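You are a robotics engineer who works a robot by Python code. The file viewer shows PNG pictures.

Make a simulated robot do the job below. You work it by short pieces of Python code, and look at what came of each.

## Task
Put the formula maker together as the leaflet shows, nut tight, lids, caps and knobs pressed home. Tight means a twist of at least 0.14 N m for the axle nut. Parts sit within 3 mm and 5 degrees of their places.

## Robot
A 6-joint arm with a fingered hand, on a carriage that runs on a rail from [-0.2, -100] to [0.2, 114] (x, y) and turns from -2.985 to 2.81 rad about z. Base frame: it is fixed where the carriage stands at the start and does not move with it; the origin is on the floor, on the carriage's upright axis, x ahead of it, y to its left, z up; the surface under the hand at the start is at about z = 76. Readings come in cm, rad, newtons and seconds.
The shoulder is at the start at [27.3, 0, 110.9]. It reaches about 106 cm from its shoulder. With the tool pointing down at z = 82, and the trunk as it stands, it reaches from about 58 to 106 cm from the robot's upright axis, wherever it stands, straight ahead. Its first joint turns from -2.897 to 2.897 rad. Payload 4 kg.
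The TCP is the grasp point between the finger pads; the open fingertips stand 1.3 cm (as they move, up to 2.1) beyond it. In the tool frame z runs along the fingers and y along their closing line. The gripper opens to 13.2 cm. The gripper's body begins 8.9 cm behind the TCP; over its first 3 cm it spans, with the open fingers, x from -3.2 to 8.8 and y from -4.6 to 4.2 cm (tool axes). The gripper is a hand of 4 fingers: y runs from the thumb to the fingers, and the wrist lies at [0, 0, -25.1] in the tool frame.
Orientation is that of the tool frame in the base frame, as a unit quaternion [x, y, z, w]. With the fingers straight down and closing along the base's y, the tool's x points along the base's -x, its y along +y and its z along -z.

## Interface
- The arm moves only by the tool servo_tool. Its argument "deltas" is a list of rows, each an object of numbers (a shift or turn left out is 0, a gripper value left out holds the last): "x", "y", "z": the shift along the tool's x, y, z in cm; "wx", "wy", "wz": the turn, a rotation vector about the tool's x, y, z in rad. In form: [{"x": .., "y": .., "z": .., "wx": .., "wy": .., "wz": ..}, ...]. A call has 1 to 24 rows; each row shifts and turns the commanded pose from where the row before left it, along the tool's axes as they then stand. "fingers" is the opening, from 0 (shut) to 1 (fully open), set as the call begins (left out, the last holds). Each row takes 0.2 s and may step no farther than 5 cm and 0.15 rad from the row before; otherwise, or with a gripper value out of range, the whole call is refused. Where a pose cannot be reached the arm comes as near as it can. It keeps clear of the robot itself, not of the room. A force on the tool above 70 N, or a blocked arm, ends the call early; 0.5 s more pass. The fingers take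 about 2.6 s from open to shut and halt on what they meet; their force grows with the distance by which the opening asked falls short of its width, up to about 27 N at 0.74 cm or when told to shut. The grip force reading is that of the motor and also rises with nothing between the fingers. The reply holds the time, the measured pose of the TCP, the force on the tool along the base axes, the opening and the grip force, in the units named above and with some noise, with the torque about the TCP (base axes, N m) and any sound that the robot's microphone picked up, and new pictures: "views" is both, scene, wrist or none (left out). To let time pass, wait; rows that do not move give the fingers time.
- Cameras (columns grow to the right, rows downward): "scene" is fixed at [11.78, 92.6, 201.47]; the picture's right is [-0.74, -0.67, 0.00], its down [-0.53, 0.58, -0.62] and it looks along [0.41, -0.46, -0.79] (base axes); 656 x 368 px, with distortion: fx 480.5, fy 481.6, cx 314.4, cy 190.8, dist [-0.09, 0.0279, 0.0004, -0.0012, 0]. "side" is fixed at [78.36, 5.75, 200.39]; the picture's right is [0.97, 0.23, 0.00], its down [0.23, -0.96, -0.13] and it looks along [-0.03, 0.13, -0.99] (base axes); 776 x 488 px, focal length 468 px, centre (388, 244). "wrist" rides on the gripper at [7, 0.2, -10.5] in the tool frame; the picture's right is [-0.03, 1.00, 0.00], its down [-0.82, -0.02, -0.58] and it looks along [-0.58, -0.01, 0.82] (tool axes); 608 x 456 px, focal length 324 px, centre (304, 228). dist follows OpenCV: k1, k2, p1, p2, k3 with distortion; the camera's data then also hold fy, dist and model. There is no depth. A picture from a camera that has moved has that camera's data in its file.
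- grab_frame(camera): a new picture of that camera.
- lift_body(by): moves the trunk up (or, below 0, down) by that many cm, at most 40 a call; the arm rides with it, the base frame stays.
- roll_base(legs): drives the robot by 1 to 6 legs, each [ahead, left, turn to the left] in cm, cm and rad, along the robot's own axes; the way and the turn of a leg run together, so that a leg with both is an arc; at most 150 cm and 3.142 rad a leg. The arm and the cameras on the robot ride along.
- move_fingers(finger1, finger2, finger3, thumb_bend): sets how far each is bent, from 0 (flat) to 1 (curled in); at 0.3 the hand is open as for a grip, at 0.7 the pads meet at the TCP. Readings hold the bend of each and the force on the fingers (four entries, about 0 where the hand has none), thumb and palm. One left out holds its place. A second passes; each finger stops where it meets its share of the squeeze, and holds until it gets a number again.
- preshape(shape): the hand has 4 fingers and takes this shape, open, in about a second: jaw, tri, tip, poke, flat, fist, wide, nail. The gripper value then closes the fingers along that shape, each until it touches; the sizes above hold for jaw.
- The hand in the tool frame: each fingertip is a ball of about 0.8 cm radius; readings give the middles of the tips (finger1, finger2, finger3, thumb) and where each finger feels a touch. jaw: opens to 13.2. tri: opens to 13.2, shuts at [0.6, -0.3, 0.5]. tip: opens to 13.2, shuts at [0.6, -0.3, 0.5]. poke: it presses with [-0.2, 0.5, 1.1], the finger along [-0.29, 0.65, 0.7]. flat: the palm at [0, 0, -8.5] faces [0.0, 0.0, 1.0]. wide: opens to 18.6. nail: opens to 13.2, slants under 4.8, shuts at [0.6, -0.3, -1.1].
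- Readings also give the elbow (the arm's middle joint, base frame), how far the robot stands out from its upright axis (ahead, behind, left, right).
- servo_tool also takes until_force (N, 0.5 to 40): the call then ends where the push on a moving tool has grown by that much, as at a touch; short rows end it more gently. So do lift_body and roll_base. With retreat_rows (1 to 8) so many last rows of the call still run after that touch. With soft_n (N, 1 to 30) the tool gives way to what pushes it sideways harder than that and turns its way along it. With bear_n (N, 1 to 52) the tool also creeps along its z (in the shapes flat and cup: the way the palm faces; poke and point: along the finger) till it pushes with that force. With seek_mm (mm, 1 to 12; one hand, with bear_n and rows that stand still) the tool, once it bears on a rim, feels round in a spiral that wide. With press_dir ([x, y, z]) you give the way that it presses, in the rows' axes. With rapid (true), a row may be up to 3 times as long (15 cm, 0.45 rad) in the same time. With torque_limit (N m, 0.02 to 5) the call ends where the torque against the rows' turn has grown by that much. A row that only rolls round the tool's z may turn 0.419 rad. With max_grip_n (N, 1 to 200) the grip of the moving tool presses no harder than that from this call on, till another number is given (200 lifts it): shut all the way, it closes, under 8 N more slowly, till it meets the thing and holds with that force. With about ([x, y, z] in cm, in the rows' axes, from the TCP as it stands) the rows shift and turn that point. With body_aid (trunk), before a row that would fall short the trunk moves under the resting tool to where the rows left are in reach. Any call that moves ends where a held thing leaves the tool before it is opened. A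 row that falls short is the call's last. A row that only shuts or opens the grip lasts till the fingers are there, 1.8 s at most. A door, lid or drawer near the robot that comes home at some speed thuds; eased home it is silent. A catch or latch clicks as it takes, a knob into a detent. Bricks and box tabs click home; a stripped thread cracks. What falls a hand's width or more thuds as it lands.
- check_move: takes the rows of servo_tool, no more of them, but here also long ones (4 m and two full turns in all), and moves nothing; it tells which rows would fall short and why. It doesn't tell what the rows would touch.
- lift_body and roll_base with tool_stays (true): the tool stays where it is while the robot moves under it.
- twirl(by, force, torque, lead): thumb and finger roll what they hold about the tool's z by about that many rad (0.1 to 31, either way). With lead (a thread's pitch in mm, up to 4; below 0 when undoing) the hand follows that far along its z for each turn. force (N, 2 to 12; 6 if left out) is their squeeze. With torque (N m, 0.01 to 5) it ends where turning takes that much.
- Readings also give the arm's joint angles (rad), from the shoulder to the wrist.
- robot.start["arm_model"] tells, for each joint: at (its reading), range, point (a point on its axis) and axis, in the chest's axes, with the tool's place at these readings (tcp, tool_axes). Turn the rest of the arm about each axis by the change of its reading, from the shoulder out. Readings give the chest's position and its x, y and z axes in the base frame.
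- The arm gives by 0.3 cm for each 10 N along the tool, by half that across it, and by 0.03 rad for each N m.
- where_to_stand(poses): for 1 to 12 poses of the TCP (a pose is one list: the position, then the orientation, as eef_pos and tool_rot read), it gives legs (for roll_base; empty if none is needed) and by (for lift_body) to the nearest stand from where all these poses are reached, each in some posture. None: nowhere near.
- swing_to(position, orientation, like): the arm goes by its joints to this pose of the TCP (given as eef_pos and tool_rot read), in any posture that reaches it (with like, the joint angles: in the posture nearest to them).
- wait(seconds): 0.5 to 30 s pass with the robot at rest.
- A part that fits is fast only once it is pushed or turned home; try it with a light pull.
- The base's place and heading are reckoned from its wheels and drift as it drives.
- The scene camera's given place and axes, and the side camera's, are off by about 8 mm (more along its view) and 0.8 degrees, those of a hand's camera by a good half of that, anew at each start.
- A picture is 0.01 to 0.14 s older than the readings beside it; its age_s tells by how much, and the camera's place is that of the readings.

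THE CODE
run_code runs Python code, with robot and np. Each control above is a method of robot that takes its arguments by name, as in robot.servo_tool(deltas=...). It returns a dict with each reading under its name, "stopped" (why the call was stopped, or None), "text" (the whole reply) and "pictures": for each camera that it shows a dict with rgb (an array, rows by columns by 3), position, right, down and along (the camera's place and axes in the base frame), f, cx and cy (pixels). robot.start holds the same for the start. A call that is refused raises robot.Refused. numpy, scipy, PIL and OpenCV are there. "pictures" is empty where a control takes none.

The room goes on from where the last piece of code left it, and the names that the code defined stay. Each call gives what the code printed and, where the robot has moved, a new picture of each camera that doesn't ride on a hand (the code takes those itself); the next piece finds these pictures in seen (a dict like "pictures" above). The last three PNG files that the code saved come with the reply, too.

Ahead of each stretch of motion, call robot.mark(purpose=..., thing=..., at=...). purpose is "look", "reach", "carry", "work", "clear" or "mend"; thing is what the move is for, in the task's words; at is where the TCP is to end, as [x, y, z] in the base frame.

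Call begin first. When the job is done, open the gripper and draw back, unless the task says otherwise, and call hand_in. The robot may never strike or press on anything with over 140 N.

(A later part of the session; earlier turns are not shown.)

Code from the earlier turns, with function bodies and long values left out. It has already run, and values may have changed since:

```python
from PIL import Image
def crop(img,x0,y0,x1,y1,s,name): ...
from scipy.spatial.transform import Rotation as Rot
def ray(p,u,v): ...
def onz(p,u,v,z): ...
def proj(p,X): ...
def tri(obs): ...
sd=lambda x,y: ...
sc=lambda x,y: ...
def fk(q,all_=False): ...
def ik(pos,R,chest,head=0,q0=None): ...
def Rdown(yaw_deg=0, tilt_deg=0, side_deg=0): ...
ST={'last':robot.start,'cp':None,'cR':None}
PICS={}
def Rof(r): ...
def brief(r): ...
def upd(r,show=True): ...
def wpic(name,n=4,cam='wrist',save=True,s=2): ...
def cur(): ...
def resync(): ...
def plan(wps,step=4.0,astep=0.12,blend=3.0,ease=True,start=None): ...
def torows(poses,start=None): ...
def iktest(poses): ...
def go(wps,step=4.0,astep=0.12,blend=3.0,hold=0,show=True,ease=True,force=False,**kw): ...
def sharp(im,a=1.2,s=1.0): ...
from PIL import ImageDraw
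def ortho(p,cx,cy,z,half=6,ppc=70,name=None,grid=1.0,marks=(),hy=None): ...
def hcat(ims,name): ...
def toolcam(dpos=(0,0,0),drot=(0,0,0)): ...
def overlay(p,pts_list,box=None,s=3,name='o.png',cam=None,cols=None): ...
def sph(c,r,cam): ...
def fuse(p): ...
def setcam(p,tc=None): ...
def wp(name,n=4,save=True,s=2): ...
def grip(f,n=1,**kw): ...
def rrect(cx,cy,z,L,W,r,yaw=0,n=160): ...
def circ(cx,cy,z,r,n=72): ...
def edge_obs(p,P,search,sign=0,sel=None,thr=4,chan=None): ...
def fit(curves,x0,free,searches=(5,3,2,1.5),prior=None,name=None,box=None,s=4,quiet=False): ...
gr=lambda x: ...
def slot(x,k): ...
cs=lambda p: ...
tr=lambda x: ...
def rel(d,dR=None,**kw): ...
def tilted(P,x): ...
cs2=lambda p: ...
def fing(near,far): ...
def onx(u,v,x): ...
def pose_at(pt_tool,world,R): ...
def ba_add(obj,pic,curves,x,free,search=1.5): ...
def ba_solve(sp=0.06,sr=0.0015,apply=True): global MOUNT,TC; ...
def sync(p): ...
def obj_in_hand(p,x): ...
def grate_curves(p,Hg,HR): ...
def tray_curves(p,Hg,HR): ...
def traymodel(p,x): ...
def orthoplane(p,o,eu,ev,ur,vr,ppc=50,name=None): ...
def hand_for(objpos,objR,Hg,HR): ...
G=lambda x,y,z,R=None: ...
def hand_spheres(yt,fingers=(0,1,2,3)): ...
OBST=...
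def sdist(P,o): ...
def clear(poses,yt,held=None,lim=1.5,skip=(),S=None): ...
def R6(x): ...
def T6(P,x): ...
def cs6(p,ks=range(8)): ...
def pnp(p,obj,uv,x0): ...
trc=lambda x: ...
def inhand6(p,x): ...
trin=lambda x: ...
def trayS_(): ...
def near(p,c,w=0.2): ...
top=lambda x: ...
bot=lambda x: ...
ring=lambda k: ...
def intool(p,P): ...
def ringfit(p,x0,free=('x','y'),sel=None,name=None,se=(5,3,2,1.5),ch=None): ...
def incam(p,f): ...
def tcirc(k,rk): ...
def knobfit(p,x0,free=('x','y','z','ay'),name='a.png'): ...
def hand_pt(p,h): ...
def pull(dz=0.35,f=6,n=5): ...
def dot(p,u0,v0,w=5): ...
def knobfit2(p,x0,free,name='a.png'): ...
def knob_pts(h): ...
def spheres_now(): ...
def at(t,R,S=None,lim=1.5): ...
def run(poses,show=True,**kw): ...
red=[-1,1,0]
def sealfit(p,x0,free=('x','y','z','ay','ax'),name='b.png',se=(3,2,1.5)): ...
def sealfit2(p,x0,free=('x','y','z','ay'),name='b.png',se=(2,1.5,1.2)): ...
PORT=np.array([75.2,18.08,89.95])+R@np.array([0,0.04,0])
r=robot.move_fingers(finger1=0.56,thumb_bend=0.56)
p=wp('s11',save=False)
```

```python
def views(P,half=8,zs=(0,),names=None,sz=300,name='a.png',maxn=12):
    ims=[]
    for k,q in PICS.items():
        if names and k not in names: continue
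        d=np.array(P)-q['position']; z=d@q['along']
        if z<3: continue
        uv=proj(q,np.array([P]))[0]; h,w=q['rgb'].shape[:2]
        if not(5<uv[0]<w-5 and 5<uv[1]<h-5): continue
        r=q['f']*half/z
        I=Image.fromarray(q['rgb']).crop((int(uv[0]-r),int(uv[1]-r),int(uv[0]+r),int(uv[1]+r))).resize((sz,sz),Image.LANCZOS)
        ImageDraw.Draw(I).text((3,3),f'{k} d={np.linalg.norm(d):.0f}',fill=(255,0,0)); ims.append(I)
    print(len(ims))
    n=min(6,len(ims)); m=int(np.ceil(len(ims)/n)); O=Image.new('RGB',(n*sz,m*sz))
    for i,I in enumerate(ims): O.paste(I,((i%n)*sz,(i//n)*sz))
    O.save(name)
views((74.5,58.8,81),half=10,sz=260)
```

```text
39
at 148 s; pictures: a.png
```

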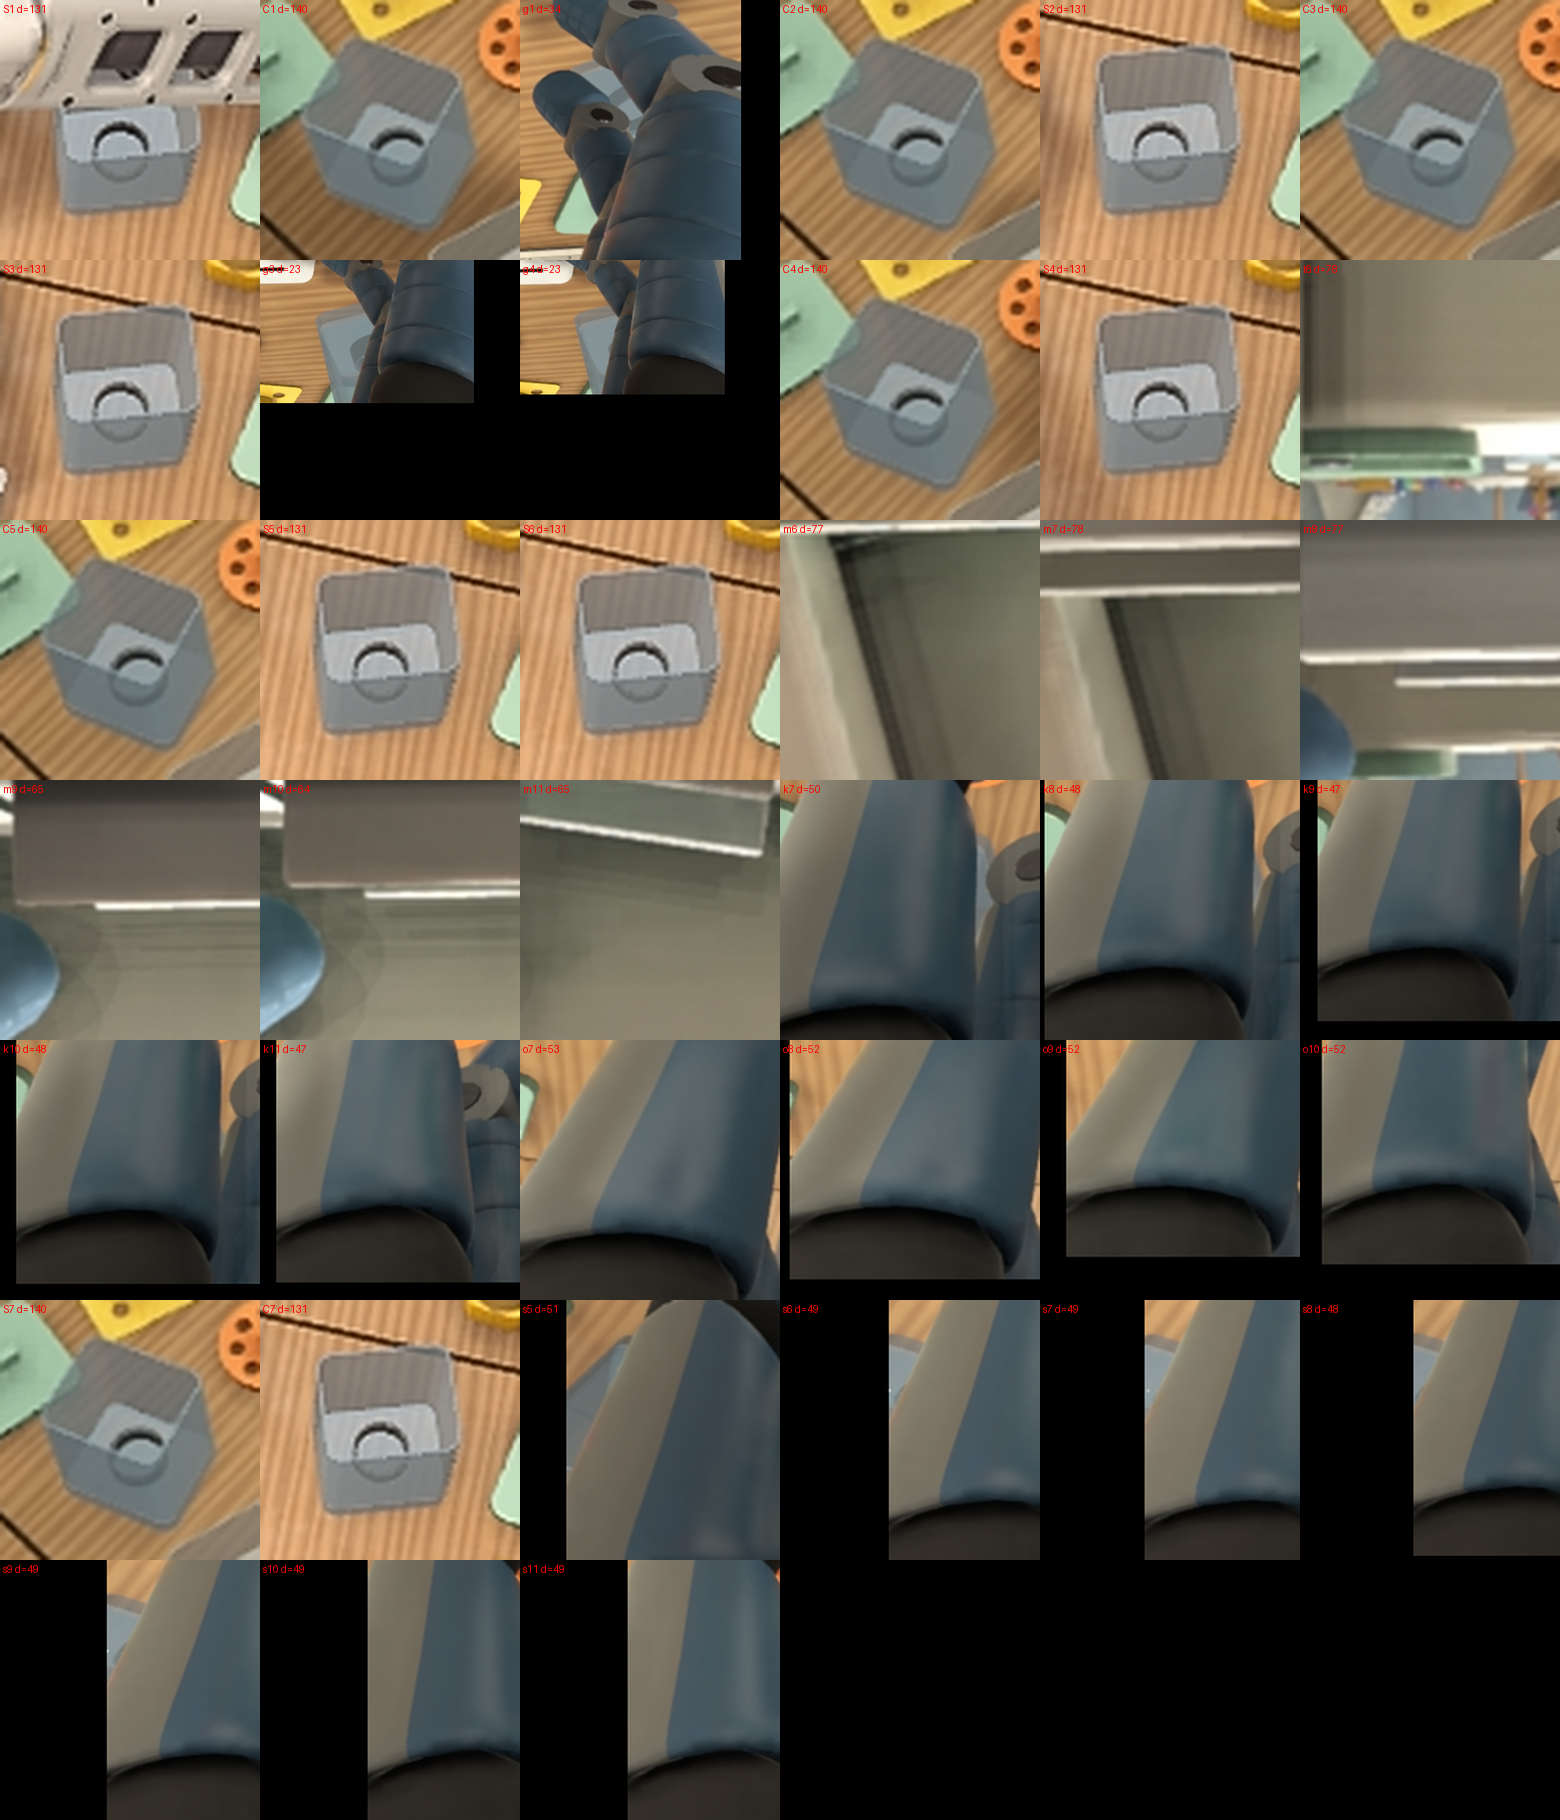

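```python
SC=wpic('SC',n=12,cam='scene',save=False); SD=wpic('SD',n=12,cam='side',save=False)
ZT=76.25
def boxfit(q,x0,free,name,se=(2,1.5,1.2),prior=None):
    return fit([dict(p=q,f=lambda x:rrect(x['x'],x['y'],ZT+x['h'],x['L'],x['W'],x['r'],x['yaw']),sel=near(q,-1,0.1)),
                dict(p=q,f=lambda x:rrect(x['x'],x['y'],ZT,x['L'],x['W'],x['r'],x['yaw']),sel=near(q,1,0.1))],x0,free,se,name=name,prior=prior)
x0=dict(x=74.0,y=58.5,h=10,L=9.7,W=8.2,r=1.2,yaw=20)
ims=[]
for q in (SC,SD):
    uv=proj(q,np.array([[74,58.5,81]]))[0].astype(int)
    ims.append(overlay(q,[rrect(74,58.5,ZT+10,9.7,8.2,1.2,20),rrect(74,58.5,ZT,9.7,8.2,1.2,20)],(uv[0]-36,uv[1]-36,uv[0]+36,uv[1]+36),11,None))
hcat(ims,'a.png')
```

```text
at 148 s; pictures: a.png
```

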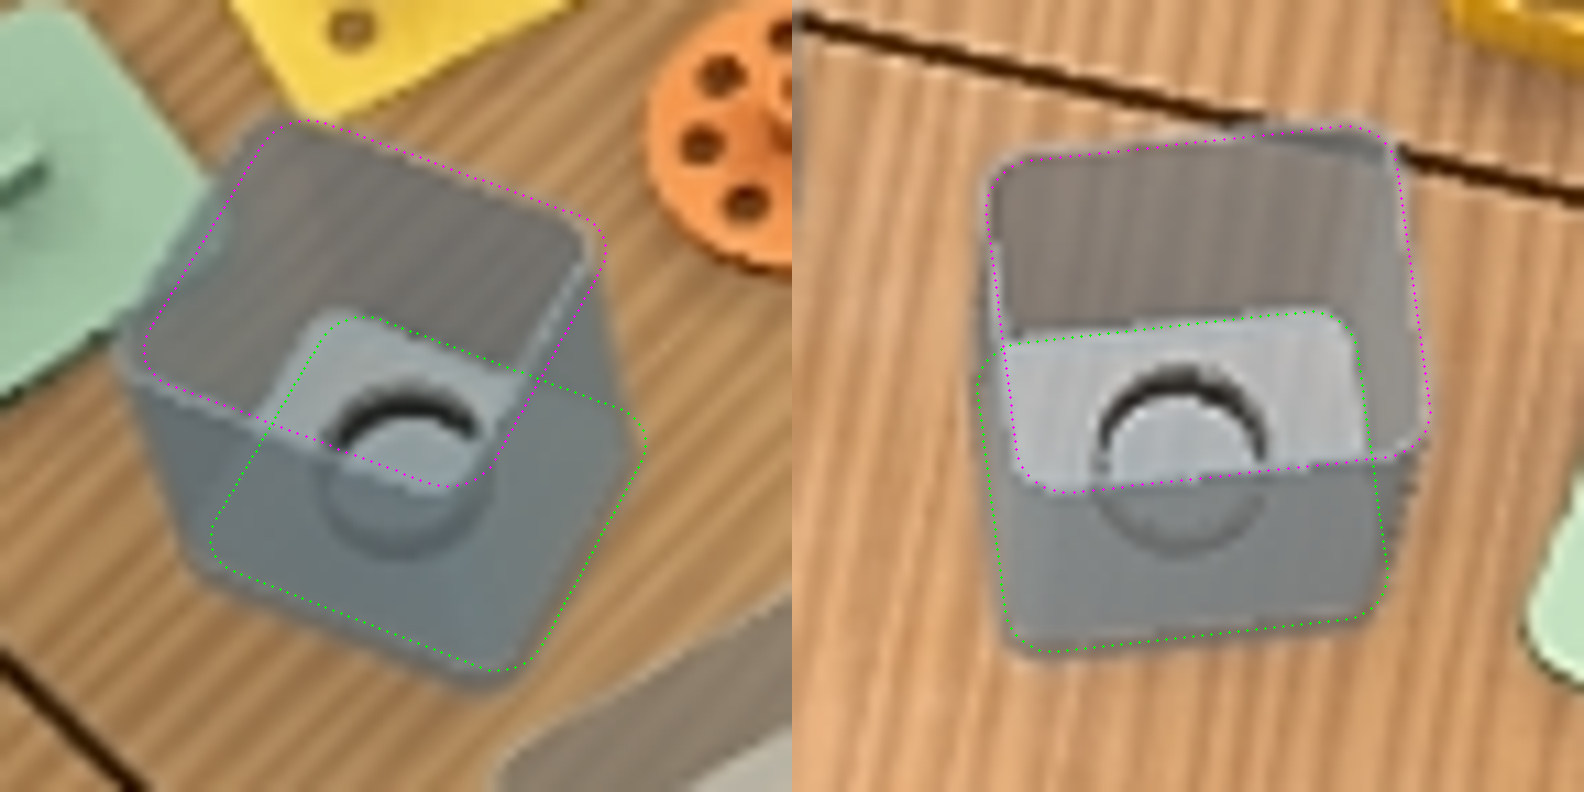

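```python
OBST['tankseat']=('b',(69.8,80.65),(13.3,22.7),(89.1,90.05))
sync(p); t0,R0=cur()
robot.mark(purpose='clear',thing='red seal',at=[74.1,20.5,95])
r=go([(t0+[0,0.1,1.6],None),(t0+[0,1.6,4.2],None)],step=2.0,blend=1,ease=False)
R=Rdown(-70)
W=[((74.3,27,97),Rdown(-195)),((74.4,52,95),Rdown(-90)),((74.4,58.7,91.5),R)]
P=plan(W,step=4.0,astep=0.145,blend=4); clear(P,7.4,lim=3)
robot.mark(purpose='reach',thing='water tank',at=[74.4,58.7,84.2])
r=go(W,step=4.0,astep=0.145,blend=4,fingers=1.0,max_grip_n=14)
p=wp('T1')
```

```text
t=148.7 pos=[74.22, 20.83, 94.79] z_ax=[-0.001, 0.004, -1.0] yaw=141.8 F=[0.4, -0.1, -0.9] T=[-0.02, 0.0, 0.0] gap=4.66 grip=0.1 ff=[0.0, 0.0, 0.1, 0.1, 0.0, 0.0]
   | joints allow a turn about the tool's z of: [0.698, -5.236]
clearance 19 rows {'head': (1.15, 0, [1.8, 7.4, 0.5]), 'seat': (2.0, 0, [1.8, 7.4, 0.5])}
t=152.9 pos=[74.44, 58.76, 91.35] z_ax=[-0.002, -0.006, -1.0] yaw=-70.2 F=[0.2, -0.6, -0.2] T=[-0.01, -0.02, 0.0] gap=13.18 grip=0.1 ff=[0.1, 0.1, 0.0, 0.0, 0.0, 0.1]
   | joints allow a turn about the tool's z of: [2.618, -3.316]
at 153 s; pictures: scene, side, T1.png
```

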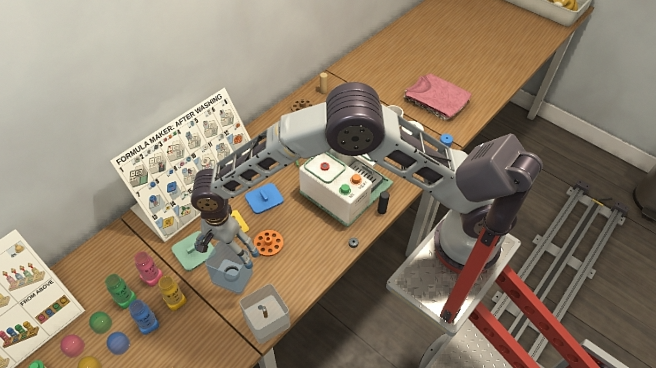

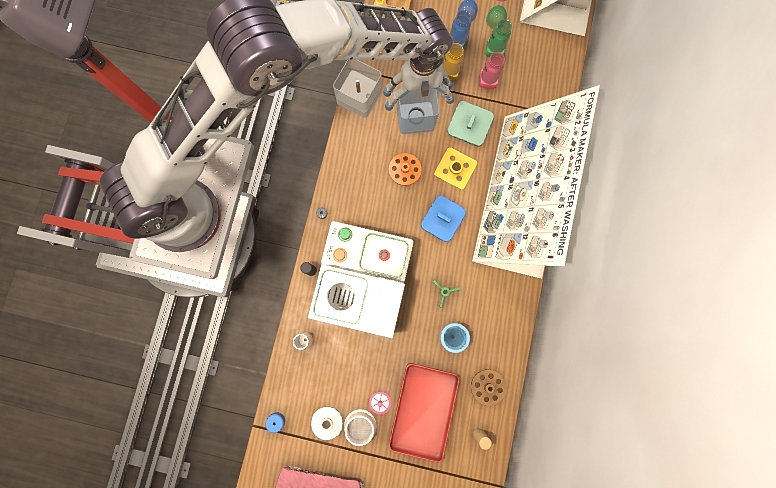

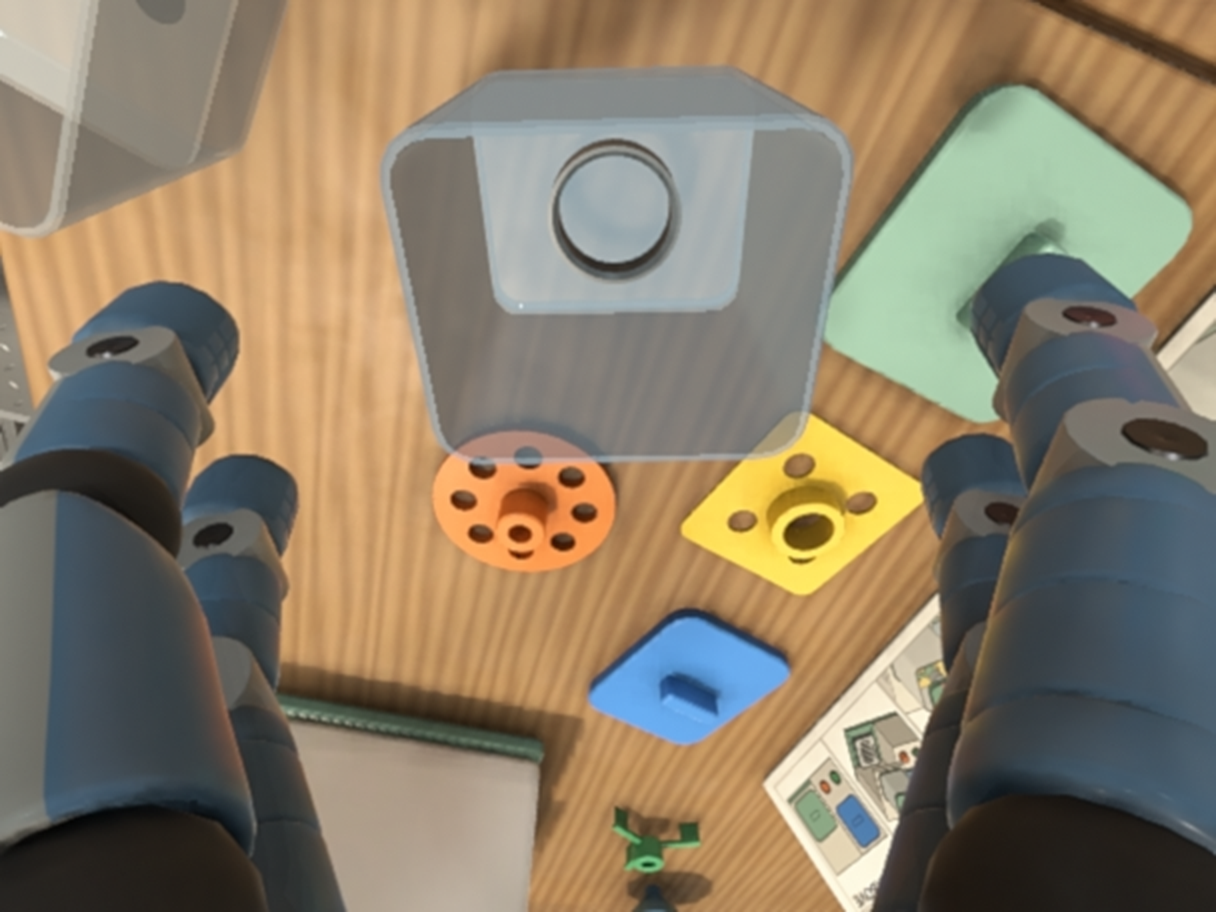

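```python
bl=[-1,0,1]
def tankcurves(q):
    return [dict(p=q,f=lambda x:rrect(x['x'],x['y'],ZT+x['h'],x['L'],x['W'],x['r'],x['yaw']),sel=near(q,-1,-0.55),chan=bl,sign=-1),
            dict(p=q,f=lambda x:rrect(x['x'],x['y'],ZT,x['L'],x['W'],x['r'],x['yaw']),sel=near(q,1,0.75),chan=bl,sign=-1),
            dict(p=q,f=lambda x:rrect(x['x'],x['y'],ZT+x['fl'],x['L']-2*x['t'],x['W']-2*x['t'],x['r']-x['t'],x['yaw']),sel=near(q,-1,-0.2),sign=-1)]
tk=fit(tankcurves(p),dict(x=74.3,y=58.7,h=10,L=9.9,W=8.4,r=1.3,yaw=20,fl=0.3,t=0.2),['x','y','h','L','W','r','yaw','t'],(8,4,2,1.5),name='b.png')
rg=ringfit(p,dict(x=tk['x'],y=tk['y'],z=ZT+1.3,r=2.1,ri=1.85),free=('x','y','r','ri'),name='a.png',se=(3,2,1.5))
```

```text
{'x': 74.598, 'y': 58.824, 'h': 10.408, 'L': 9.935, 'W': 8.892, 'r': 1.277, 'yaw': 19.279, 't': 0.224} n [75, 34, 64] med 0.1
{'x': 74.769, 'y': 58.871, 'r': 2.125, 'ri': 1.954} n [60, 57] med 0.33
at 153 s; pictures: b.png, a.png
```

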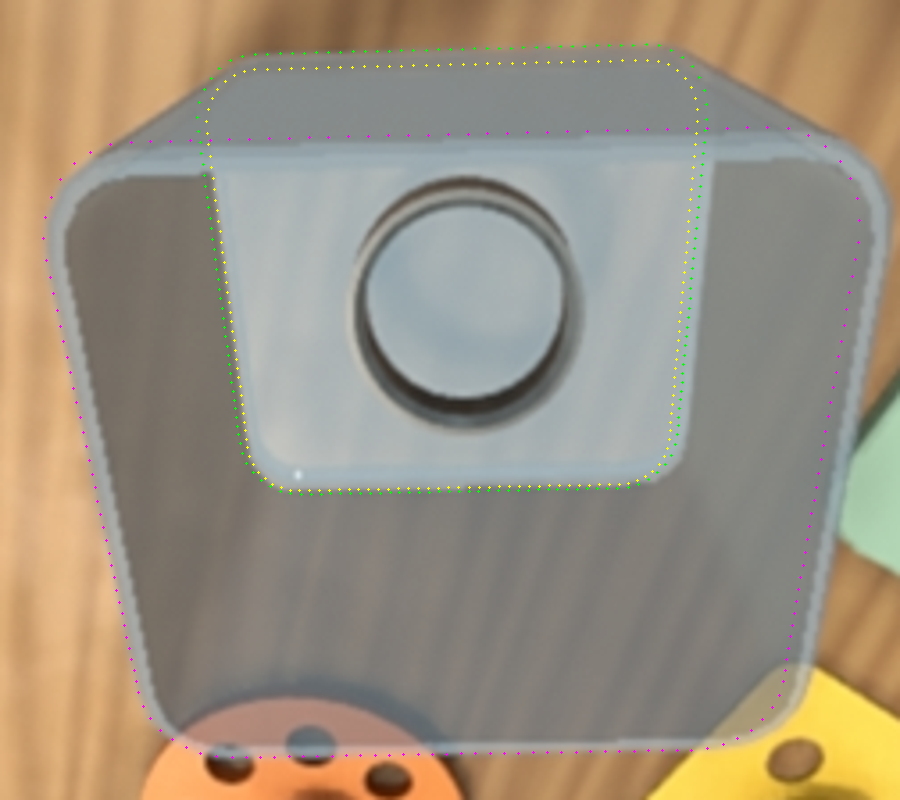

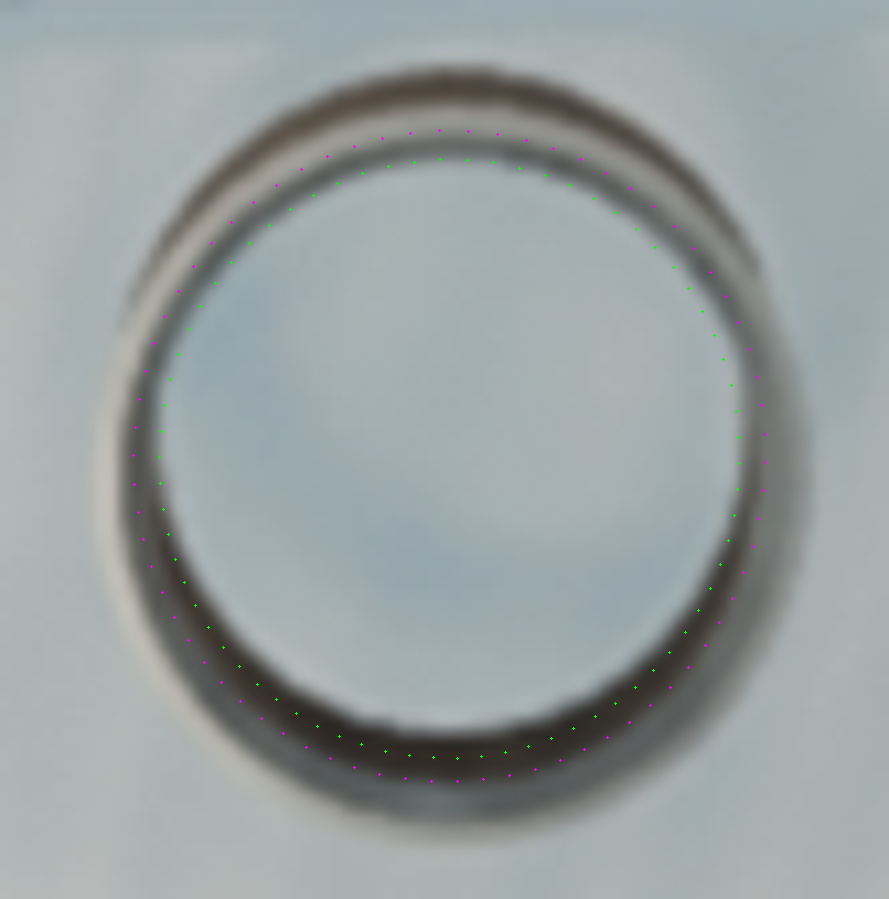

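```python
def tankcurves(q):
    return [dict(p=q,f=lambda x:rrect(x['x'],x['y'],ZT+x['h'],x['L'],x['W'],x['r'],x['yaw']),sel=near(q,-1,-0.55),chan=bl,sign=1),
            dict(p=q,f=lambda x:rrect(x['x'],x['y'],ZT+x['h'],x['L']-2*x['t'],x['W']-2*x['t'],x['r']-x['t'],x['yaw']),sign=-1),
            dict(p=q,f=lambda x:rrect(x['x'],x['y'],ZT,x['L'],x['W'],x['r'],x['yaw']),sel=near(q,1,0.75),chan=bl,sign=1),
            dict(p=q,f=lambda x:rrect(x['x'],x['y'],ZT+0.0,x['L'],x['W'],x['r'],x['yaw']),sel=near(q,-1,-0.2),sign=1)]
tk=fit(tankcurves(p),dict(x=74.85,y=58.9,h=10.2,L=10.2,W=8.7,r=1.3,yaw=19.5,fl=0.3,t=0.2),['x','y','h','L','W','r','yaw','t'],(4,2,1.5,1.2),name='b.png')
```

```text
{'x': 74.326, 'y': 60.175, 'h': 13.353, 'L': 7.932, 'W': 6.887, 'r': 0.69, 'yaw': 19.397, 't': 0.106} n [44, 40, 0, 4] med 0.17
at 153 s; pictures: b.png
```

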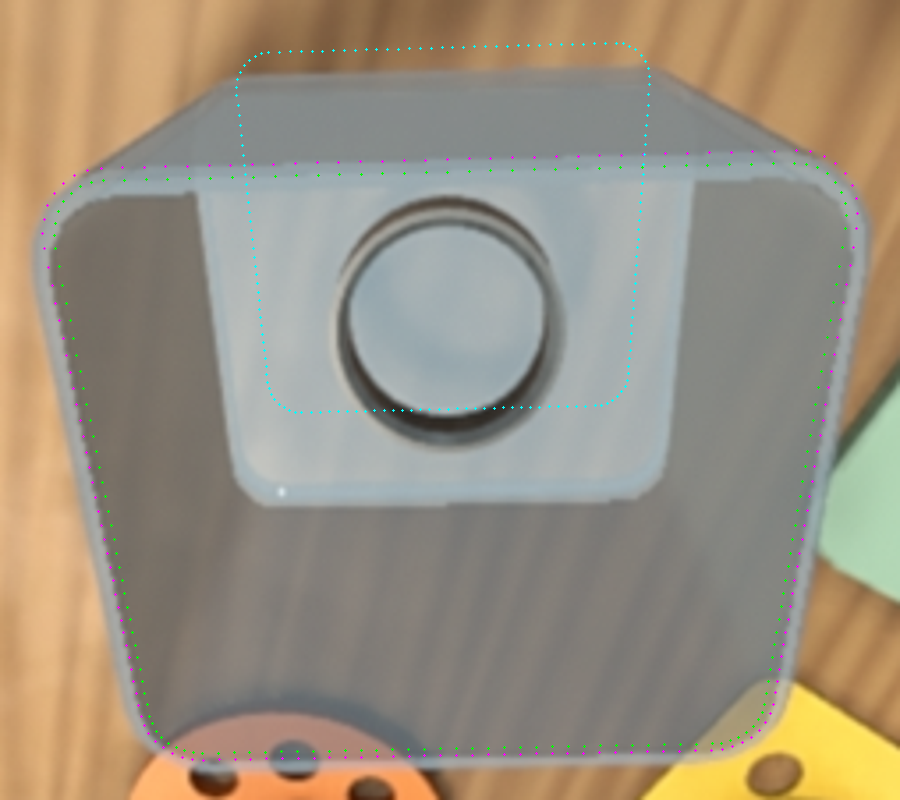

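```python
g=p['rgb'].astype(float)
def prof(q,u0,v0,u1,v1):
    n=max(abs(u1-u0),abs(v1-v0))+1
    us=np.linspace(u0,u1,n).round().astype(int); vs=np.linspace(v0,v1,n).round().astype(int)
    print(' '.join(f"{(u if u0!=u1 else v)}:{q['rgb'][v,u,0]}/{q['rgb'][v,u,2]}" for u,v in zip(us,vs)))
prof(p,188,100,202,100); prof(p,415,100,429,100)
prof(p,208,200,222,200); prof(p,400,200,414,200)
prof(p,304,28,304,40); prof(p,304,54,304,68); prof(p,330,224,330,236); prof(p,304,148,304,160)
prof(p,236,100,248,100); prof(p,368,100,380,100)
crop(p['rgb'],180,20,440,245,5,'a.png')
```

```text
188:208/122 189:207/125 190:202/132 191:189/142 192:172/150 193:168/161 194:168/166 195:170/166 196:160/152 197:132/118 198:120/102 199:121/102 200:121/101 201:120/101 202:119/101
415:132/129 416:132/129 417:130/128 418:137/136 419:155/156 420:164/167 421:164/168 422:160/160 423:147/134 424:151/115 425:160/100 426:165/91 427:166/88 428:166/86 429:168/88
208:211/120 209:205/116 210:201/115 211:194/118 212:184/130 213:172/146 214:166/158 215:167/165 216:162/158 217:131/120 218:116/101 219:120/102 220:120/102 221:120/101 222:120/102
400:124/125 401:133/136 402:153/158 403:161/166 404:159/155 405:154/128 406:163/107 407:171/94 408:172/86 409:171/82 410:169/80 411:166/77 412:165/76 413:168/78 414:172/82
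28:145/78 29:146/79 30:149/82 31:149/83 32:148/88 33:144/102 34:145/123 35:140/130 36:135/128 37:134/128 38:133/130 39:133/132 40:133/136
54:133/138 55:134/139 56:132/138 57:132/139 58:133/145 59:144/161 60:145/166 61:144/166 62:146/168 63:155/176 64:158/178 65:158/177 66:160/177 67:168/181 68:167/174
224:128/118 225:128/119 226:127/119 227:136/130 228:162/156 229:170/154 230:171/131 231:172/108 232:178/98 233:180/94 234:181/94 235:181/94 236:183/96
148:173/180 149:173/182 150:167/181 151:164/184 152:164/185 153:162/182 154:160/174 155:160/168 156:157/159 157:134/132 158:125/120 159:128/122 160:129/122
236:122/106 237:123/108 238:120/106 239:122/110 240:142/136 241:169/172 242:170/182 243:169/182 244:175/185 245:179/185 246:180/185 247:180/185 248:180/184
368:172/179 369:169/179 370:166/180 371:166/181 372:162/173 373:146/152 374:134/135 375:132/131 376:133/131 377:133/131 378:134/132 379:134/132 380:134/131
at 153 s; pictures: a.png
```

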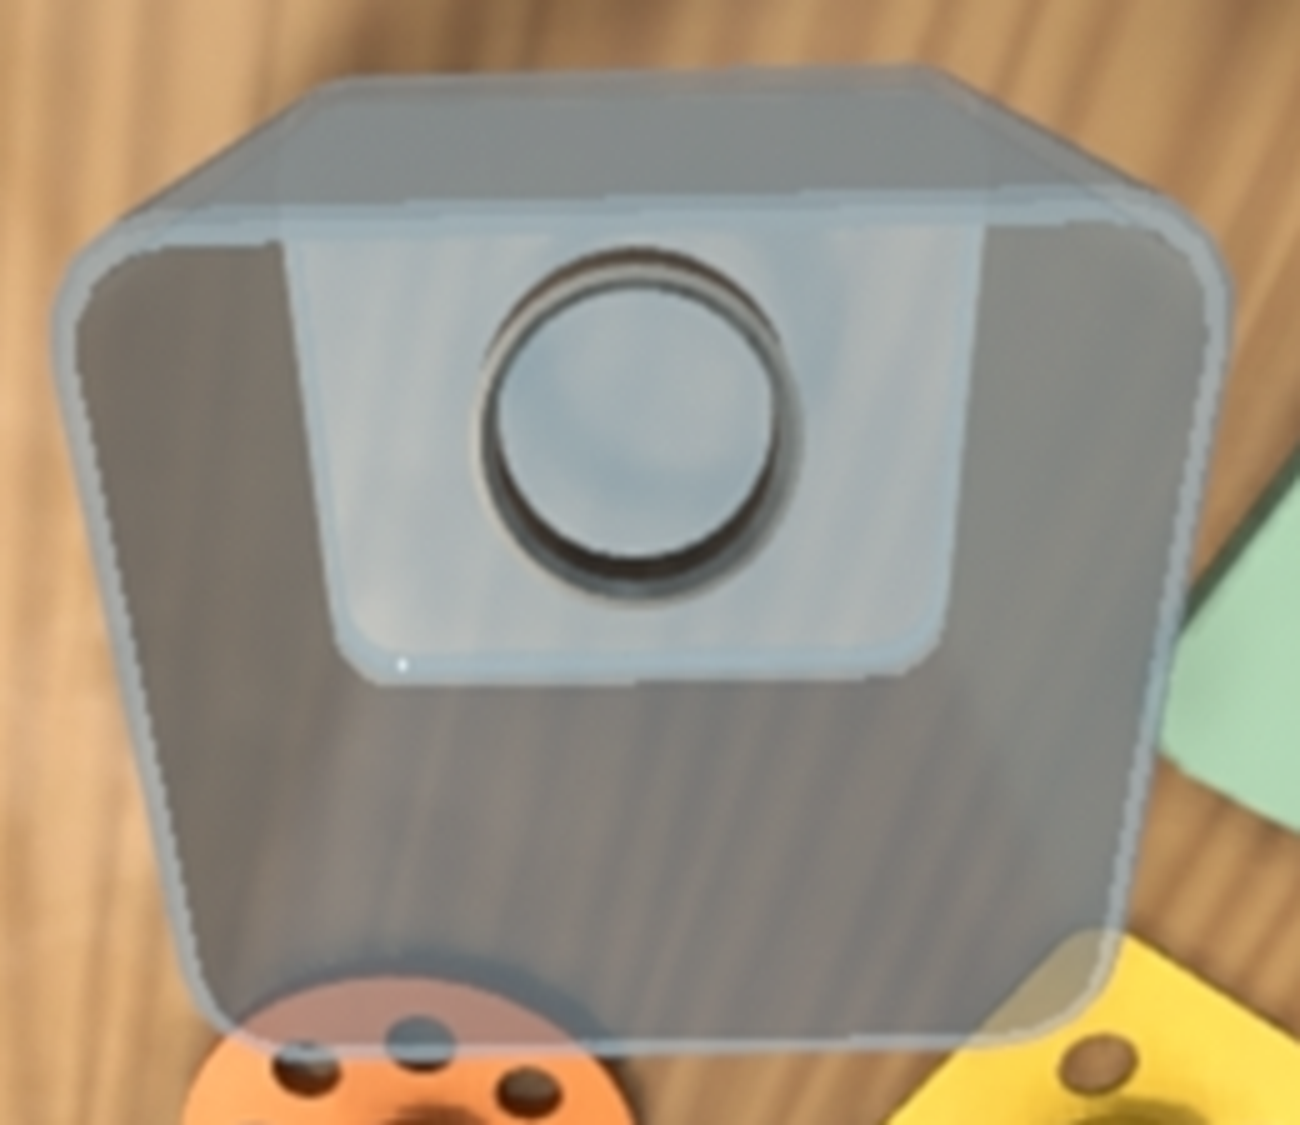

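```python
def loc(P,c,yaw):
    d=P[:2]-c; a=np.radians(yaw); return np.array([d[0]*np.cos(a)+d[1]*np.sin(a),-d[0]*np.sin(a)+d[1]*np.cos(a)])
c0=np.array([74.7,58.85])
for h in (10.0,10.3,10.6):
    z=ZT+h
    A=[loc(onz(p,u,v,z),c0,19.5) for u,v in[(192,100.5),(212.8,200.5),(423.8,100.5),(405.3,200.5),(304.5,59.3),(330.5,230.3)]]
    print(h,np.round(A,2).tolist(),'L',round((A[2][0]+A[3][0]-A[0][0]-A[1][0])/2,2),'W',round(A[4][1]-A[5][1],2))
print(loc(onz(p,304.5,34.4,ZT),c0,19.5))
for fl in (0.3,1.0,1.3,1.6):
    print(fl,[np.round(loc(onz(p,u,v,ZT+fl),c0,19.5),2).tolist() for u,v in[(240.8,100.5),(373.5,100.5),(304.5,157.3),(304.5,150.5)]])
ims=[]
for q,o in ((SC,(0.5,0.45)),(SD,(-0.05,0.0))):
    uv=proj(q,np.array([[74,58.5,81]]))[0].astype(int)
    ims.append(overlay(q,[rrect(74+o[0],58.5+o[1],ZT+10.3,9.9,8.4,1.2,19.5),rrect(74+o[0],58.5+o[1],ZT,9.9,8.4,1.2,19.5)],(uv[0]-36,uv[1]-36,uv[0]+36,uv[1]+36),11,None))
hcat(ims,'a.png')
```

```text
10.0 [[-5.18, 2.78], [-5.23, -2.52], [5.4, 2.52], [5.38, -2.78], [-0.01, 4.34], [1.31, -4.71]] L 10.6 W 9.04
10.3 [[-5.08, 2.85], [-5.13, -2.34], [5.29, 2.59], [5.28, -2.6], [-0.01, 4.38], [1.28, -4.49]] L 10.39 W 8.87
10.6 [[-4.98, 2.92], [-5.03, -2.17], [5.19, 2.67], [5.18, -2.42], [-0.0, 4.42], [1.26, -4.27]] L 10.19 W 8.69
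[0.   4.42]
0.3 [[-4.83, 0.33], [5.03, 0.09], [-0.21, -4.28], [-0.19, -3.69]]
1.0 [[-4.7, 0.5], [4.89, 0.27], [-0.2, -3.98], [-0.19, -3.4]]
1.3 [[-4.64, 0.58], [4.83, 0.34], [-0.2, -3.85], [-0.18, -3.28]]
1.6 [[-4.58, 0.65], [4.77, 0.42], [-0.19, -3.72], [-0.18, -3.16]]
at 153 s; pictures: a.png
```

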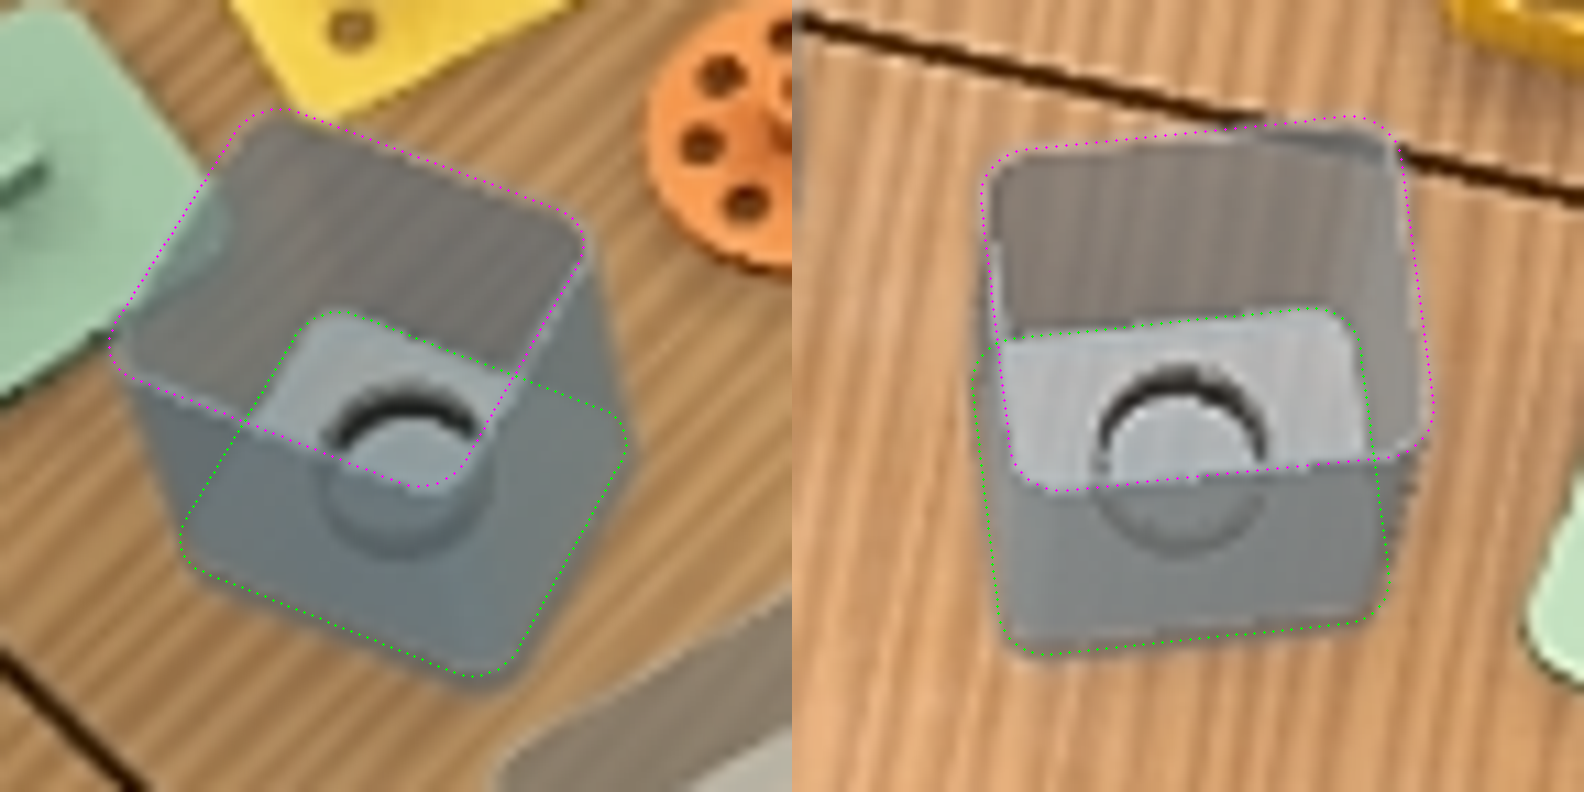

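```python
sync(p)
R=Rdown(-70.5)
r=go([((74.76,58.95,89.3),R),((74.76,58.95,84.8),R)],step=2.0,blend=1,fingers=0.88)
pa=wp('T2',save=False)
r=grip(0.0,n=6,max_grip_n=14)
print(r['fingertips'],r['touch'])
p=wp('T3')
for h in (10.3,10.6,10.9):
    overlay(pa,[rrect(74.76,58.95,ZT+10.6,10.15,8.65,1.3,19.5),rrect(74.76,58.95,ZT,10.15,8.65,1.3,19.5)],None,2,'a.png')
```

```text
t=154.3 pos=[74.86, 59.17, 84.74] z_ax=[0.0, 0.007, -1.0] yaw=-70.2 F=[-0.5, 0.0, 0.0] T=[-0.01, 0.04, 0.01] gap=11.36 grip=0.1 ff=[0.0, 0.0, 0.0, 0.0, 0.0, 0.0]
   | joints allow a turn about the tool's z of: [2.618, -3.316]
t=156.2 pos=[74.85, 59.16, 84.73] z_ax=[0.0, 0.007, -1.0] yaw=-70.2 F=[-0.4, 0.1, 1.2] T=[0.0, 0.0, -0.02] gap=9.38 grip=14.2 ff=[12.8, 12.9, 12.9, 0.0, 12.7, 0.0]
   | mean force: [0.04, 0.05, 0.0] | touch: [[1.81, 4.95, 0.51], [-1.78, 4.98, 0.5], [-1.8, -5.01, 0.48], [1.81, -5.0, 0.52]] | joints allow a turn about the tool's z of: [2.618, -3.316]
[[1.79, 5.53, 0.45], [-1.83, 5.48, 0.49], [-1.78, -5.62, 0.51], [1.77, -5.63, 0.54]] [[1.81, 4.95, 0.51], [-1.78, 4.98, 0.5], [-1.8, -5.01, 0.48], [1.81, -5.0, 0.52]]
at 156 s; pictures: scene, side, T3.png, a.png
```

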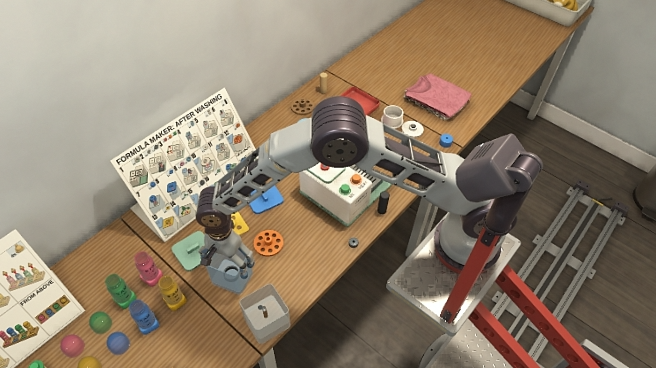

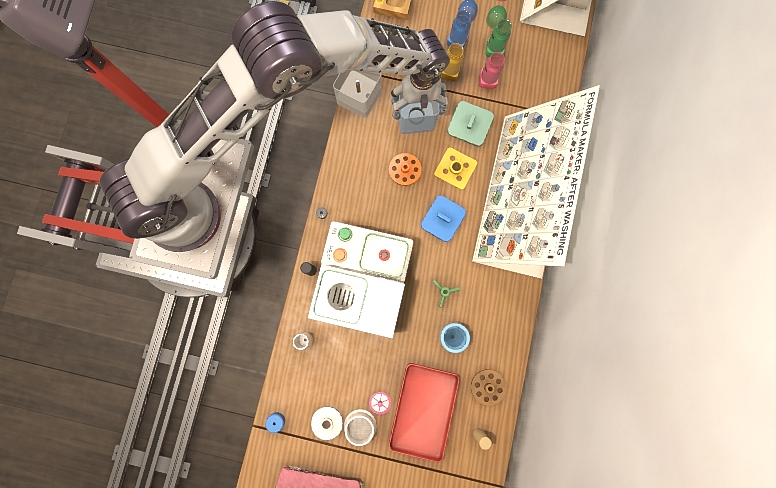

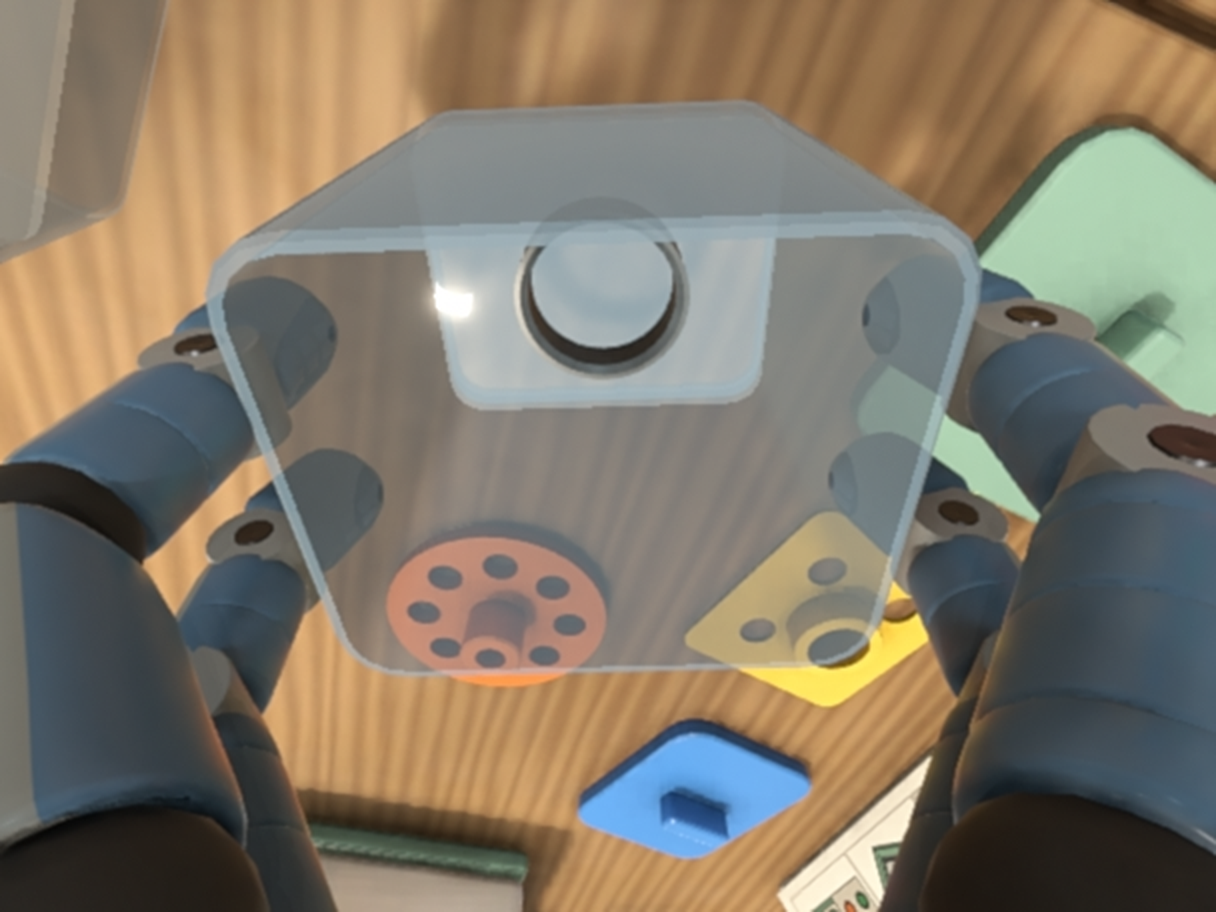

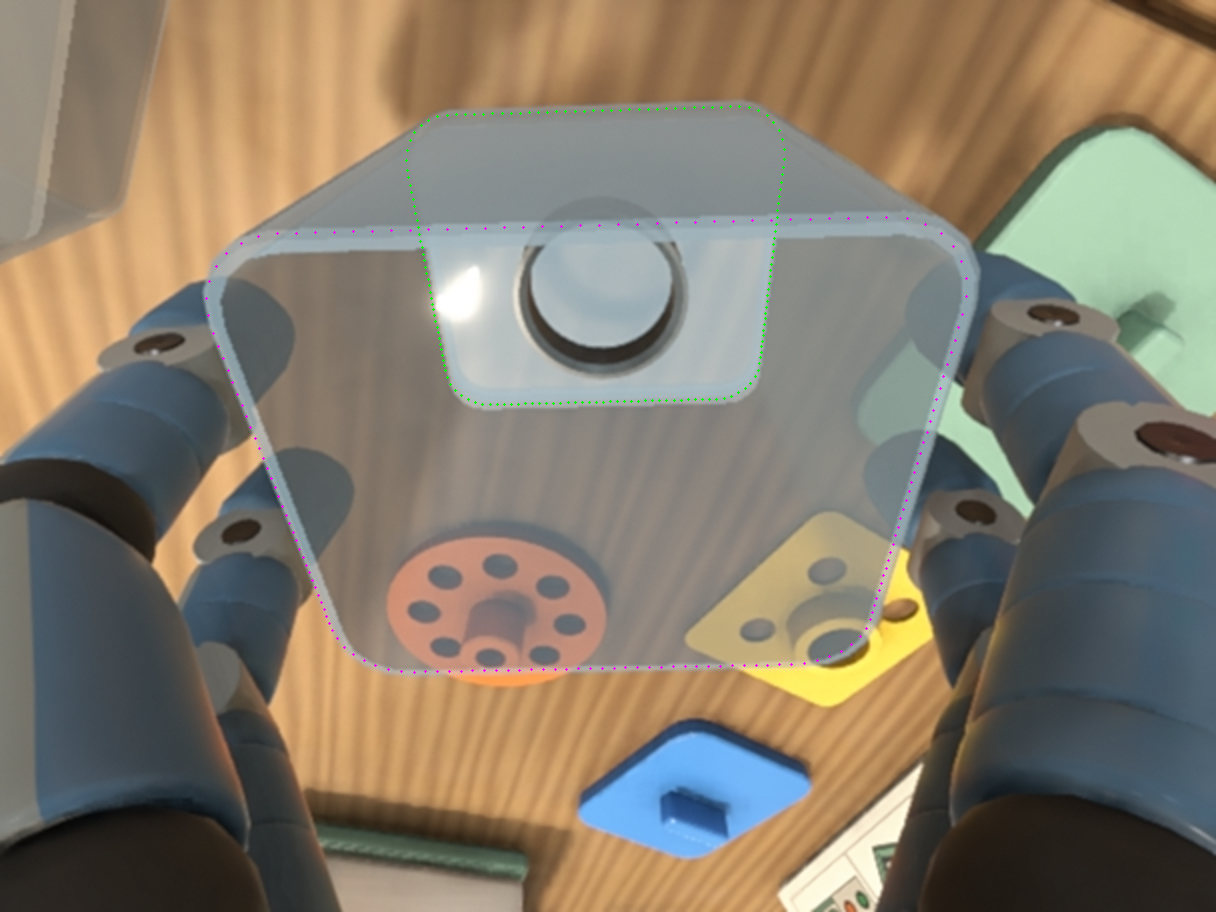

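```python
def Rz(a): return Rot.from_euler('z',a,degrees=True).as_matrix()
Hg=intool(p,(74.76,58.97,ZT)); HR=p['Q'].T@Rz(19.5)
print(Hg,HR)
sync(p); t0,R0=cur()
tp,R=hand_for((75.2,18.05,91.6),Rz(0),Hg,HR)
print(tp)
held=np.array([[a,b,c,0.3] for a in(-4.1,0,4.1) for b in(-4.8,0,4.8) for c in(8.2,4,0)])
W=[(t0+[0,-0.3,6],None),((75,42,tp[2]+1.0),Rdown(-80)),((75.2,27,tp[2]+1.5),R),(tp,R)]
P=plan(W,step=[3,4,4,2.5],blend=[4,6,3]); clear(P,5.6,held=held,lim=3,skip=('tank',))
robot.mark(purpose='carry',thing='water tank',at=[float(tp[0]),float(tp[1]),97.6])
r=go(W,step=[3,4,4,2.5],blend=[4,6,3])
del OBST['tank']
p=wp('T4')
```

```text
[-0.11 -0.13  8.44] [[-0.01  1.    0.01]
 [ 1.    0.01  0.  ]
 [ 0.    0.01 -1.  ]]
[ 75.31  18.09 100.04]
clearance 16 rows {'table': (0.58, 0, [-4.1, -4.8, 8.2]), 'tankseat': (1.45, 15, [-4.1, -4.8, 8.2]), 'body': (2.4, 15, [-4.1, -4.8, 8.2]), 'head': (1.57, 15, [-4.1, -4.8, 4.0]), 'column': (1.45, 15, [-4.1, 0.0, 8.2]), 'seat': (2.2, 15, [-4.1, -4.8, 4.0])}
t=159.9 pos=[75.05, 18.0, 100.33] z_ax=[0.006, 0.006, -1.0] yaw=-89.8 F=[1.0, -0.4, -1.0] T=[0.01, 0.02, -0.02] gap=9.37 grip=14.1 ff=[12.7, 12.6, 12.6, 0.0, 12.5, 0.0]
   | touch: [[1.8, 5.0, 0.48], [-1.78, 5.01, 0.51], [-1.81, -5.0, 0.53], [1.78, -4.99, 0.53]] | joints allow a turn about the tool's z of: [2.967, -2.967]
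at 160 s; pictures: scene, side, T4.png
```

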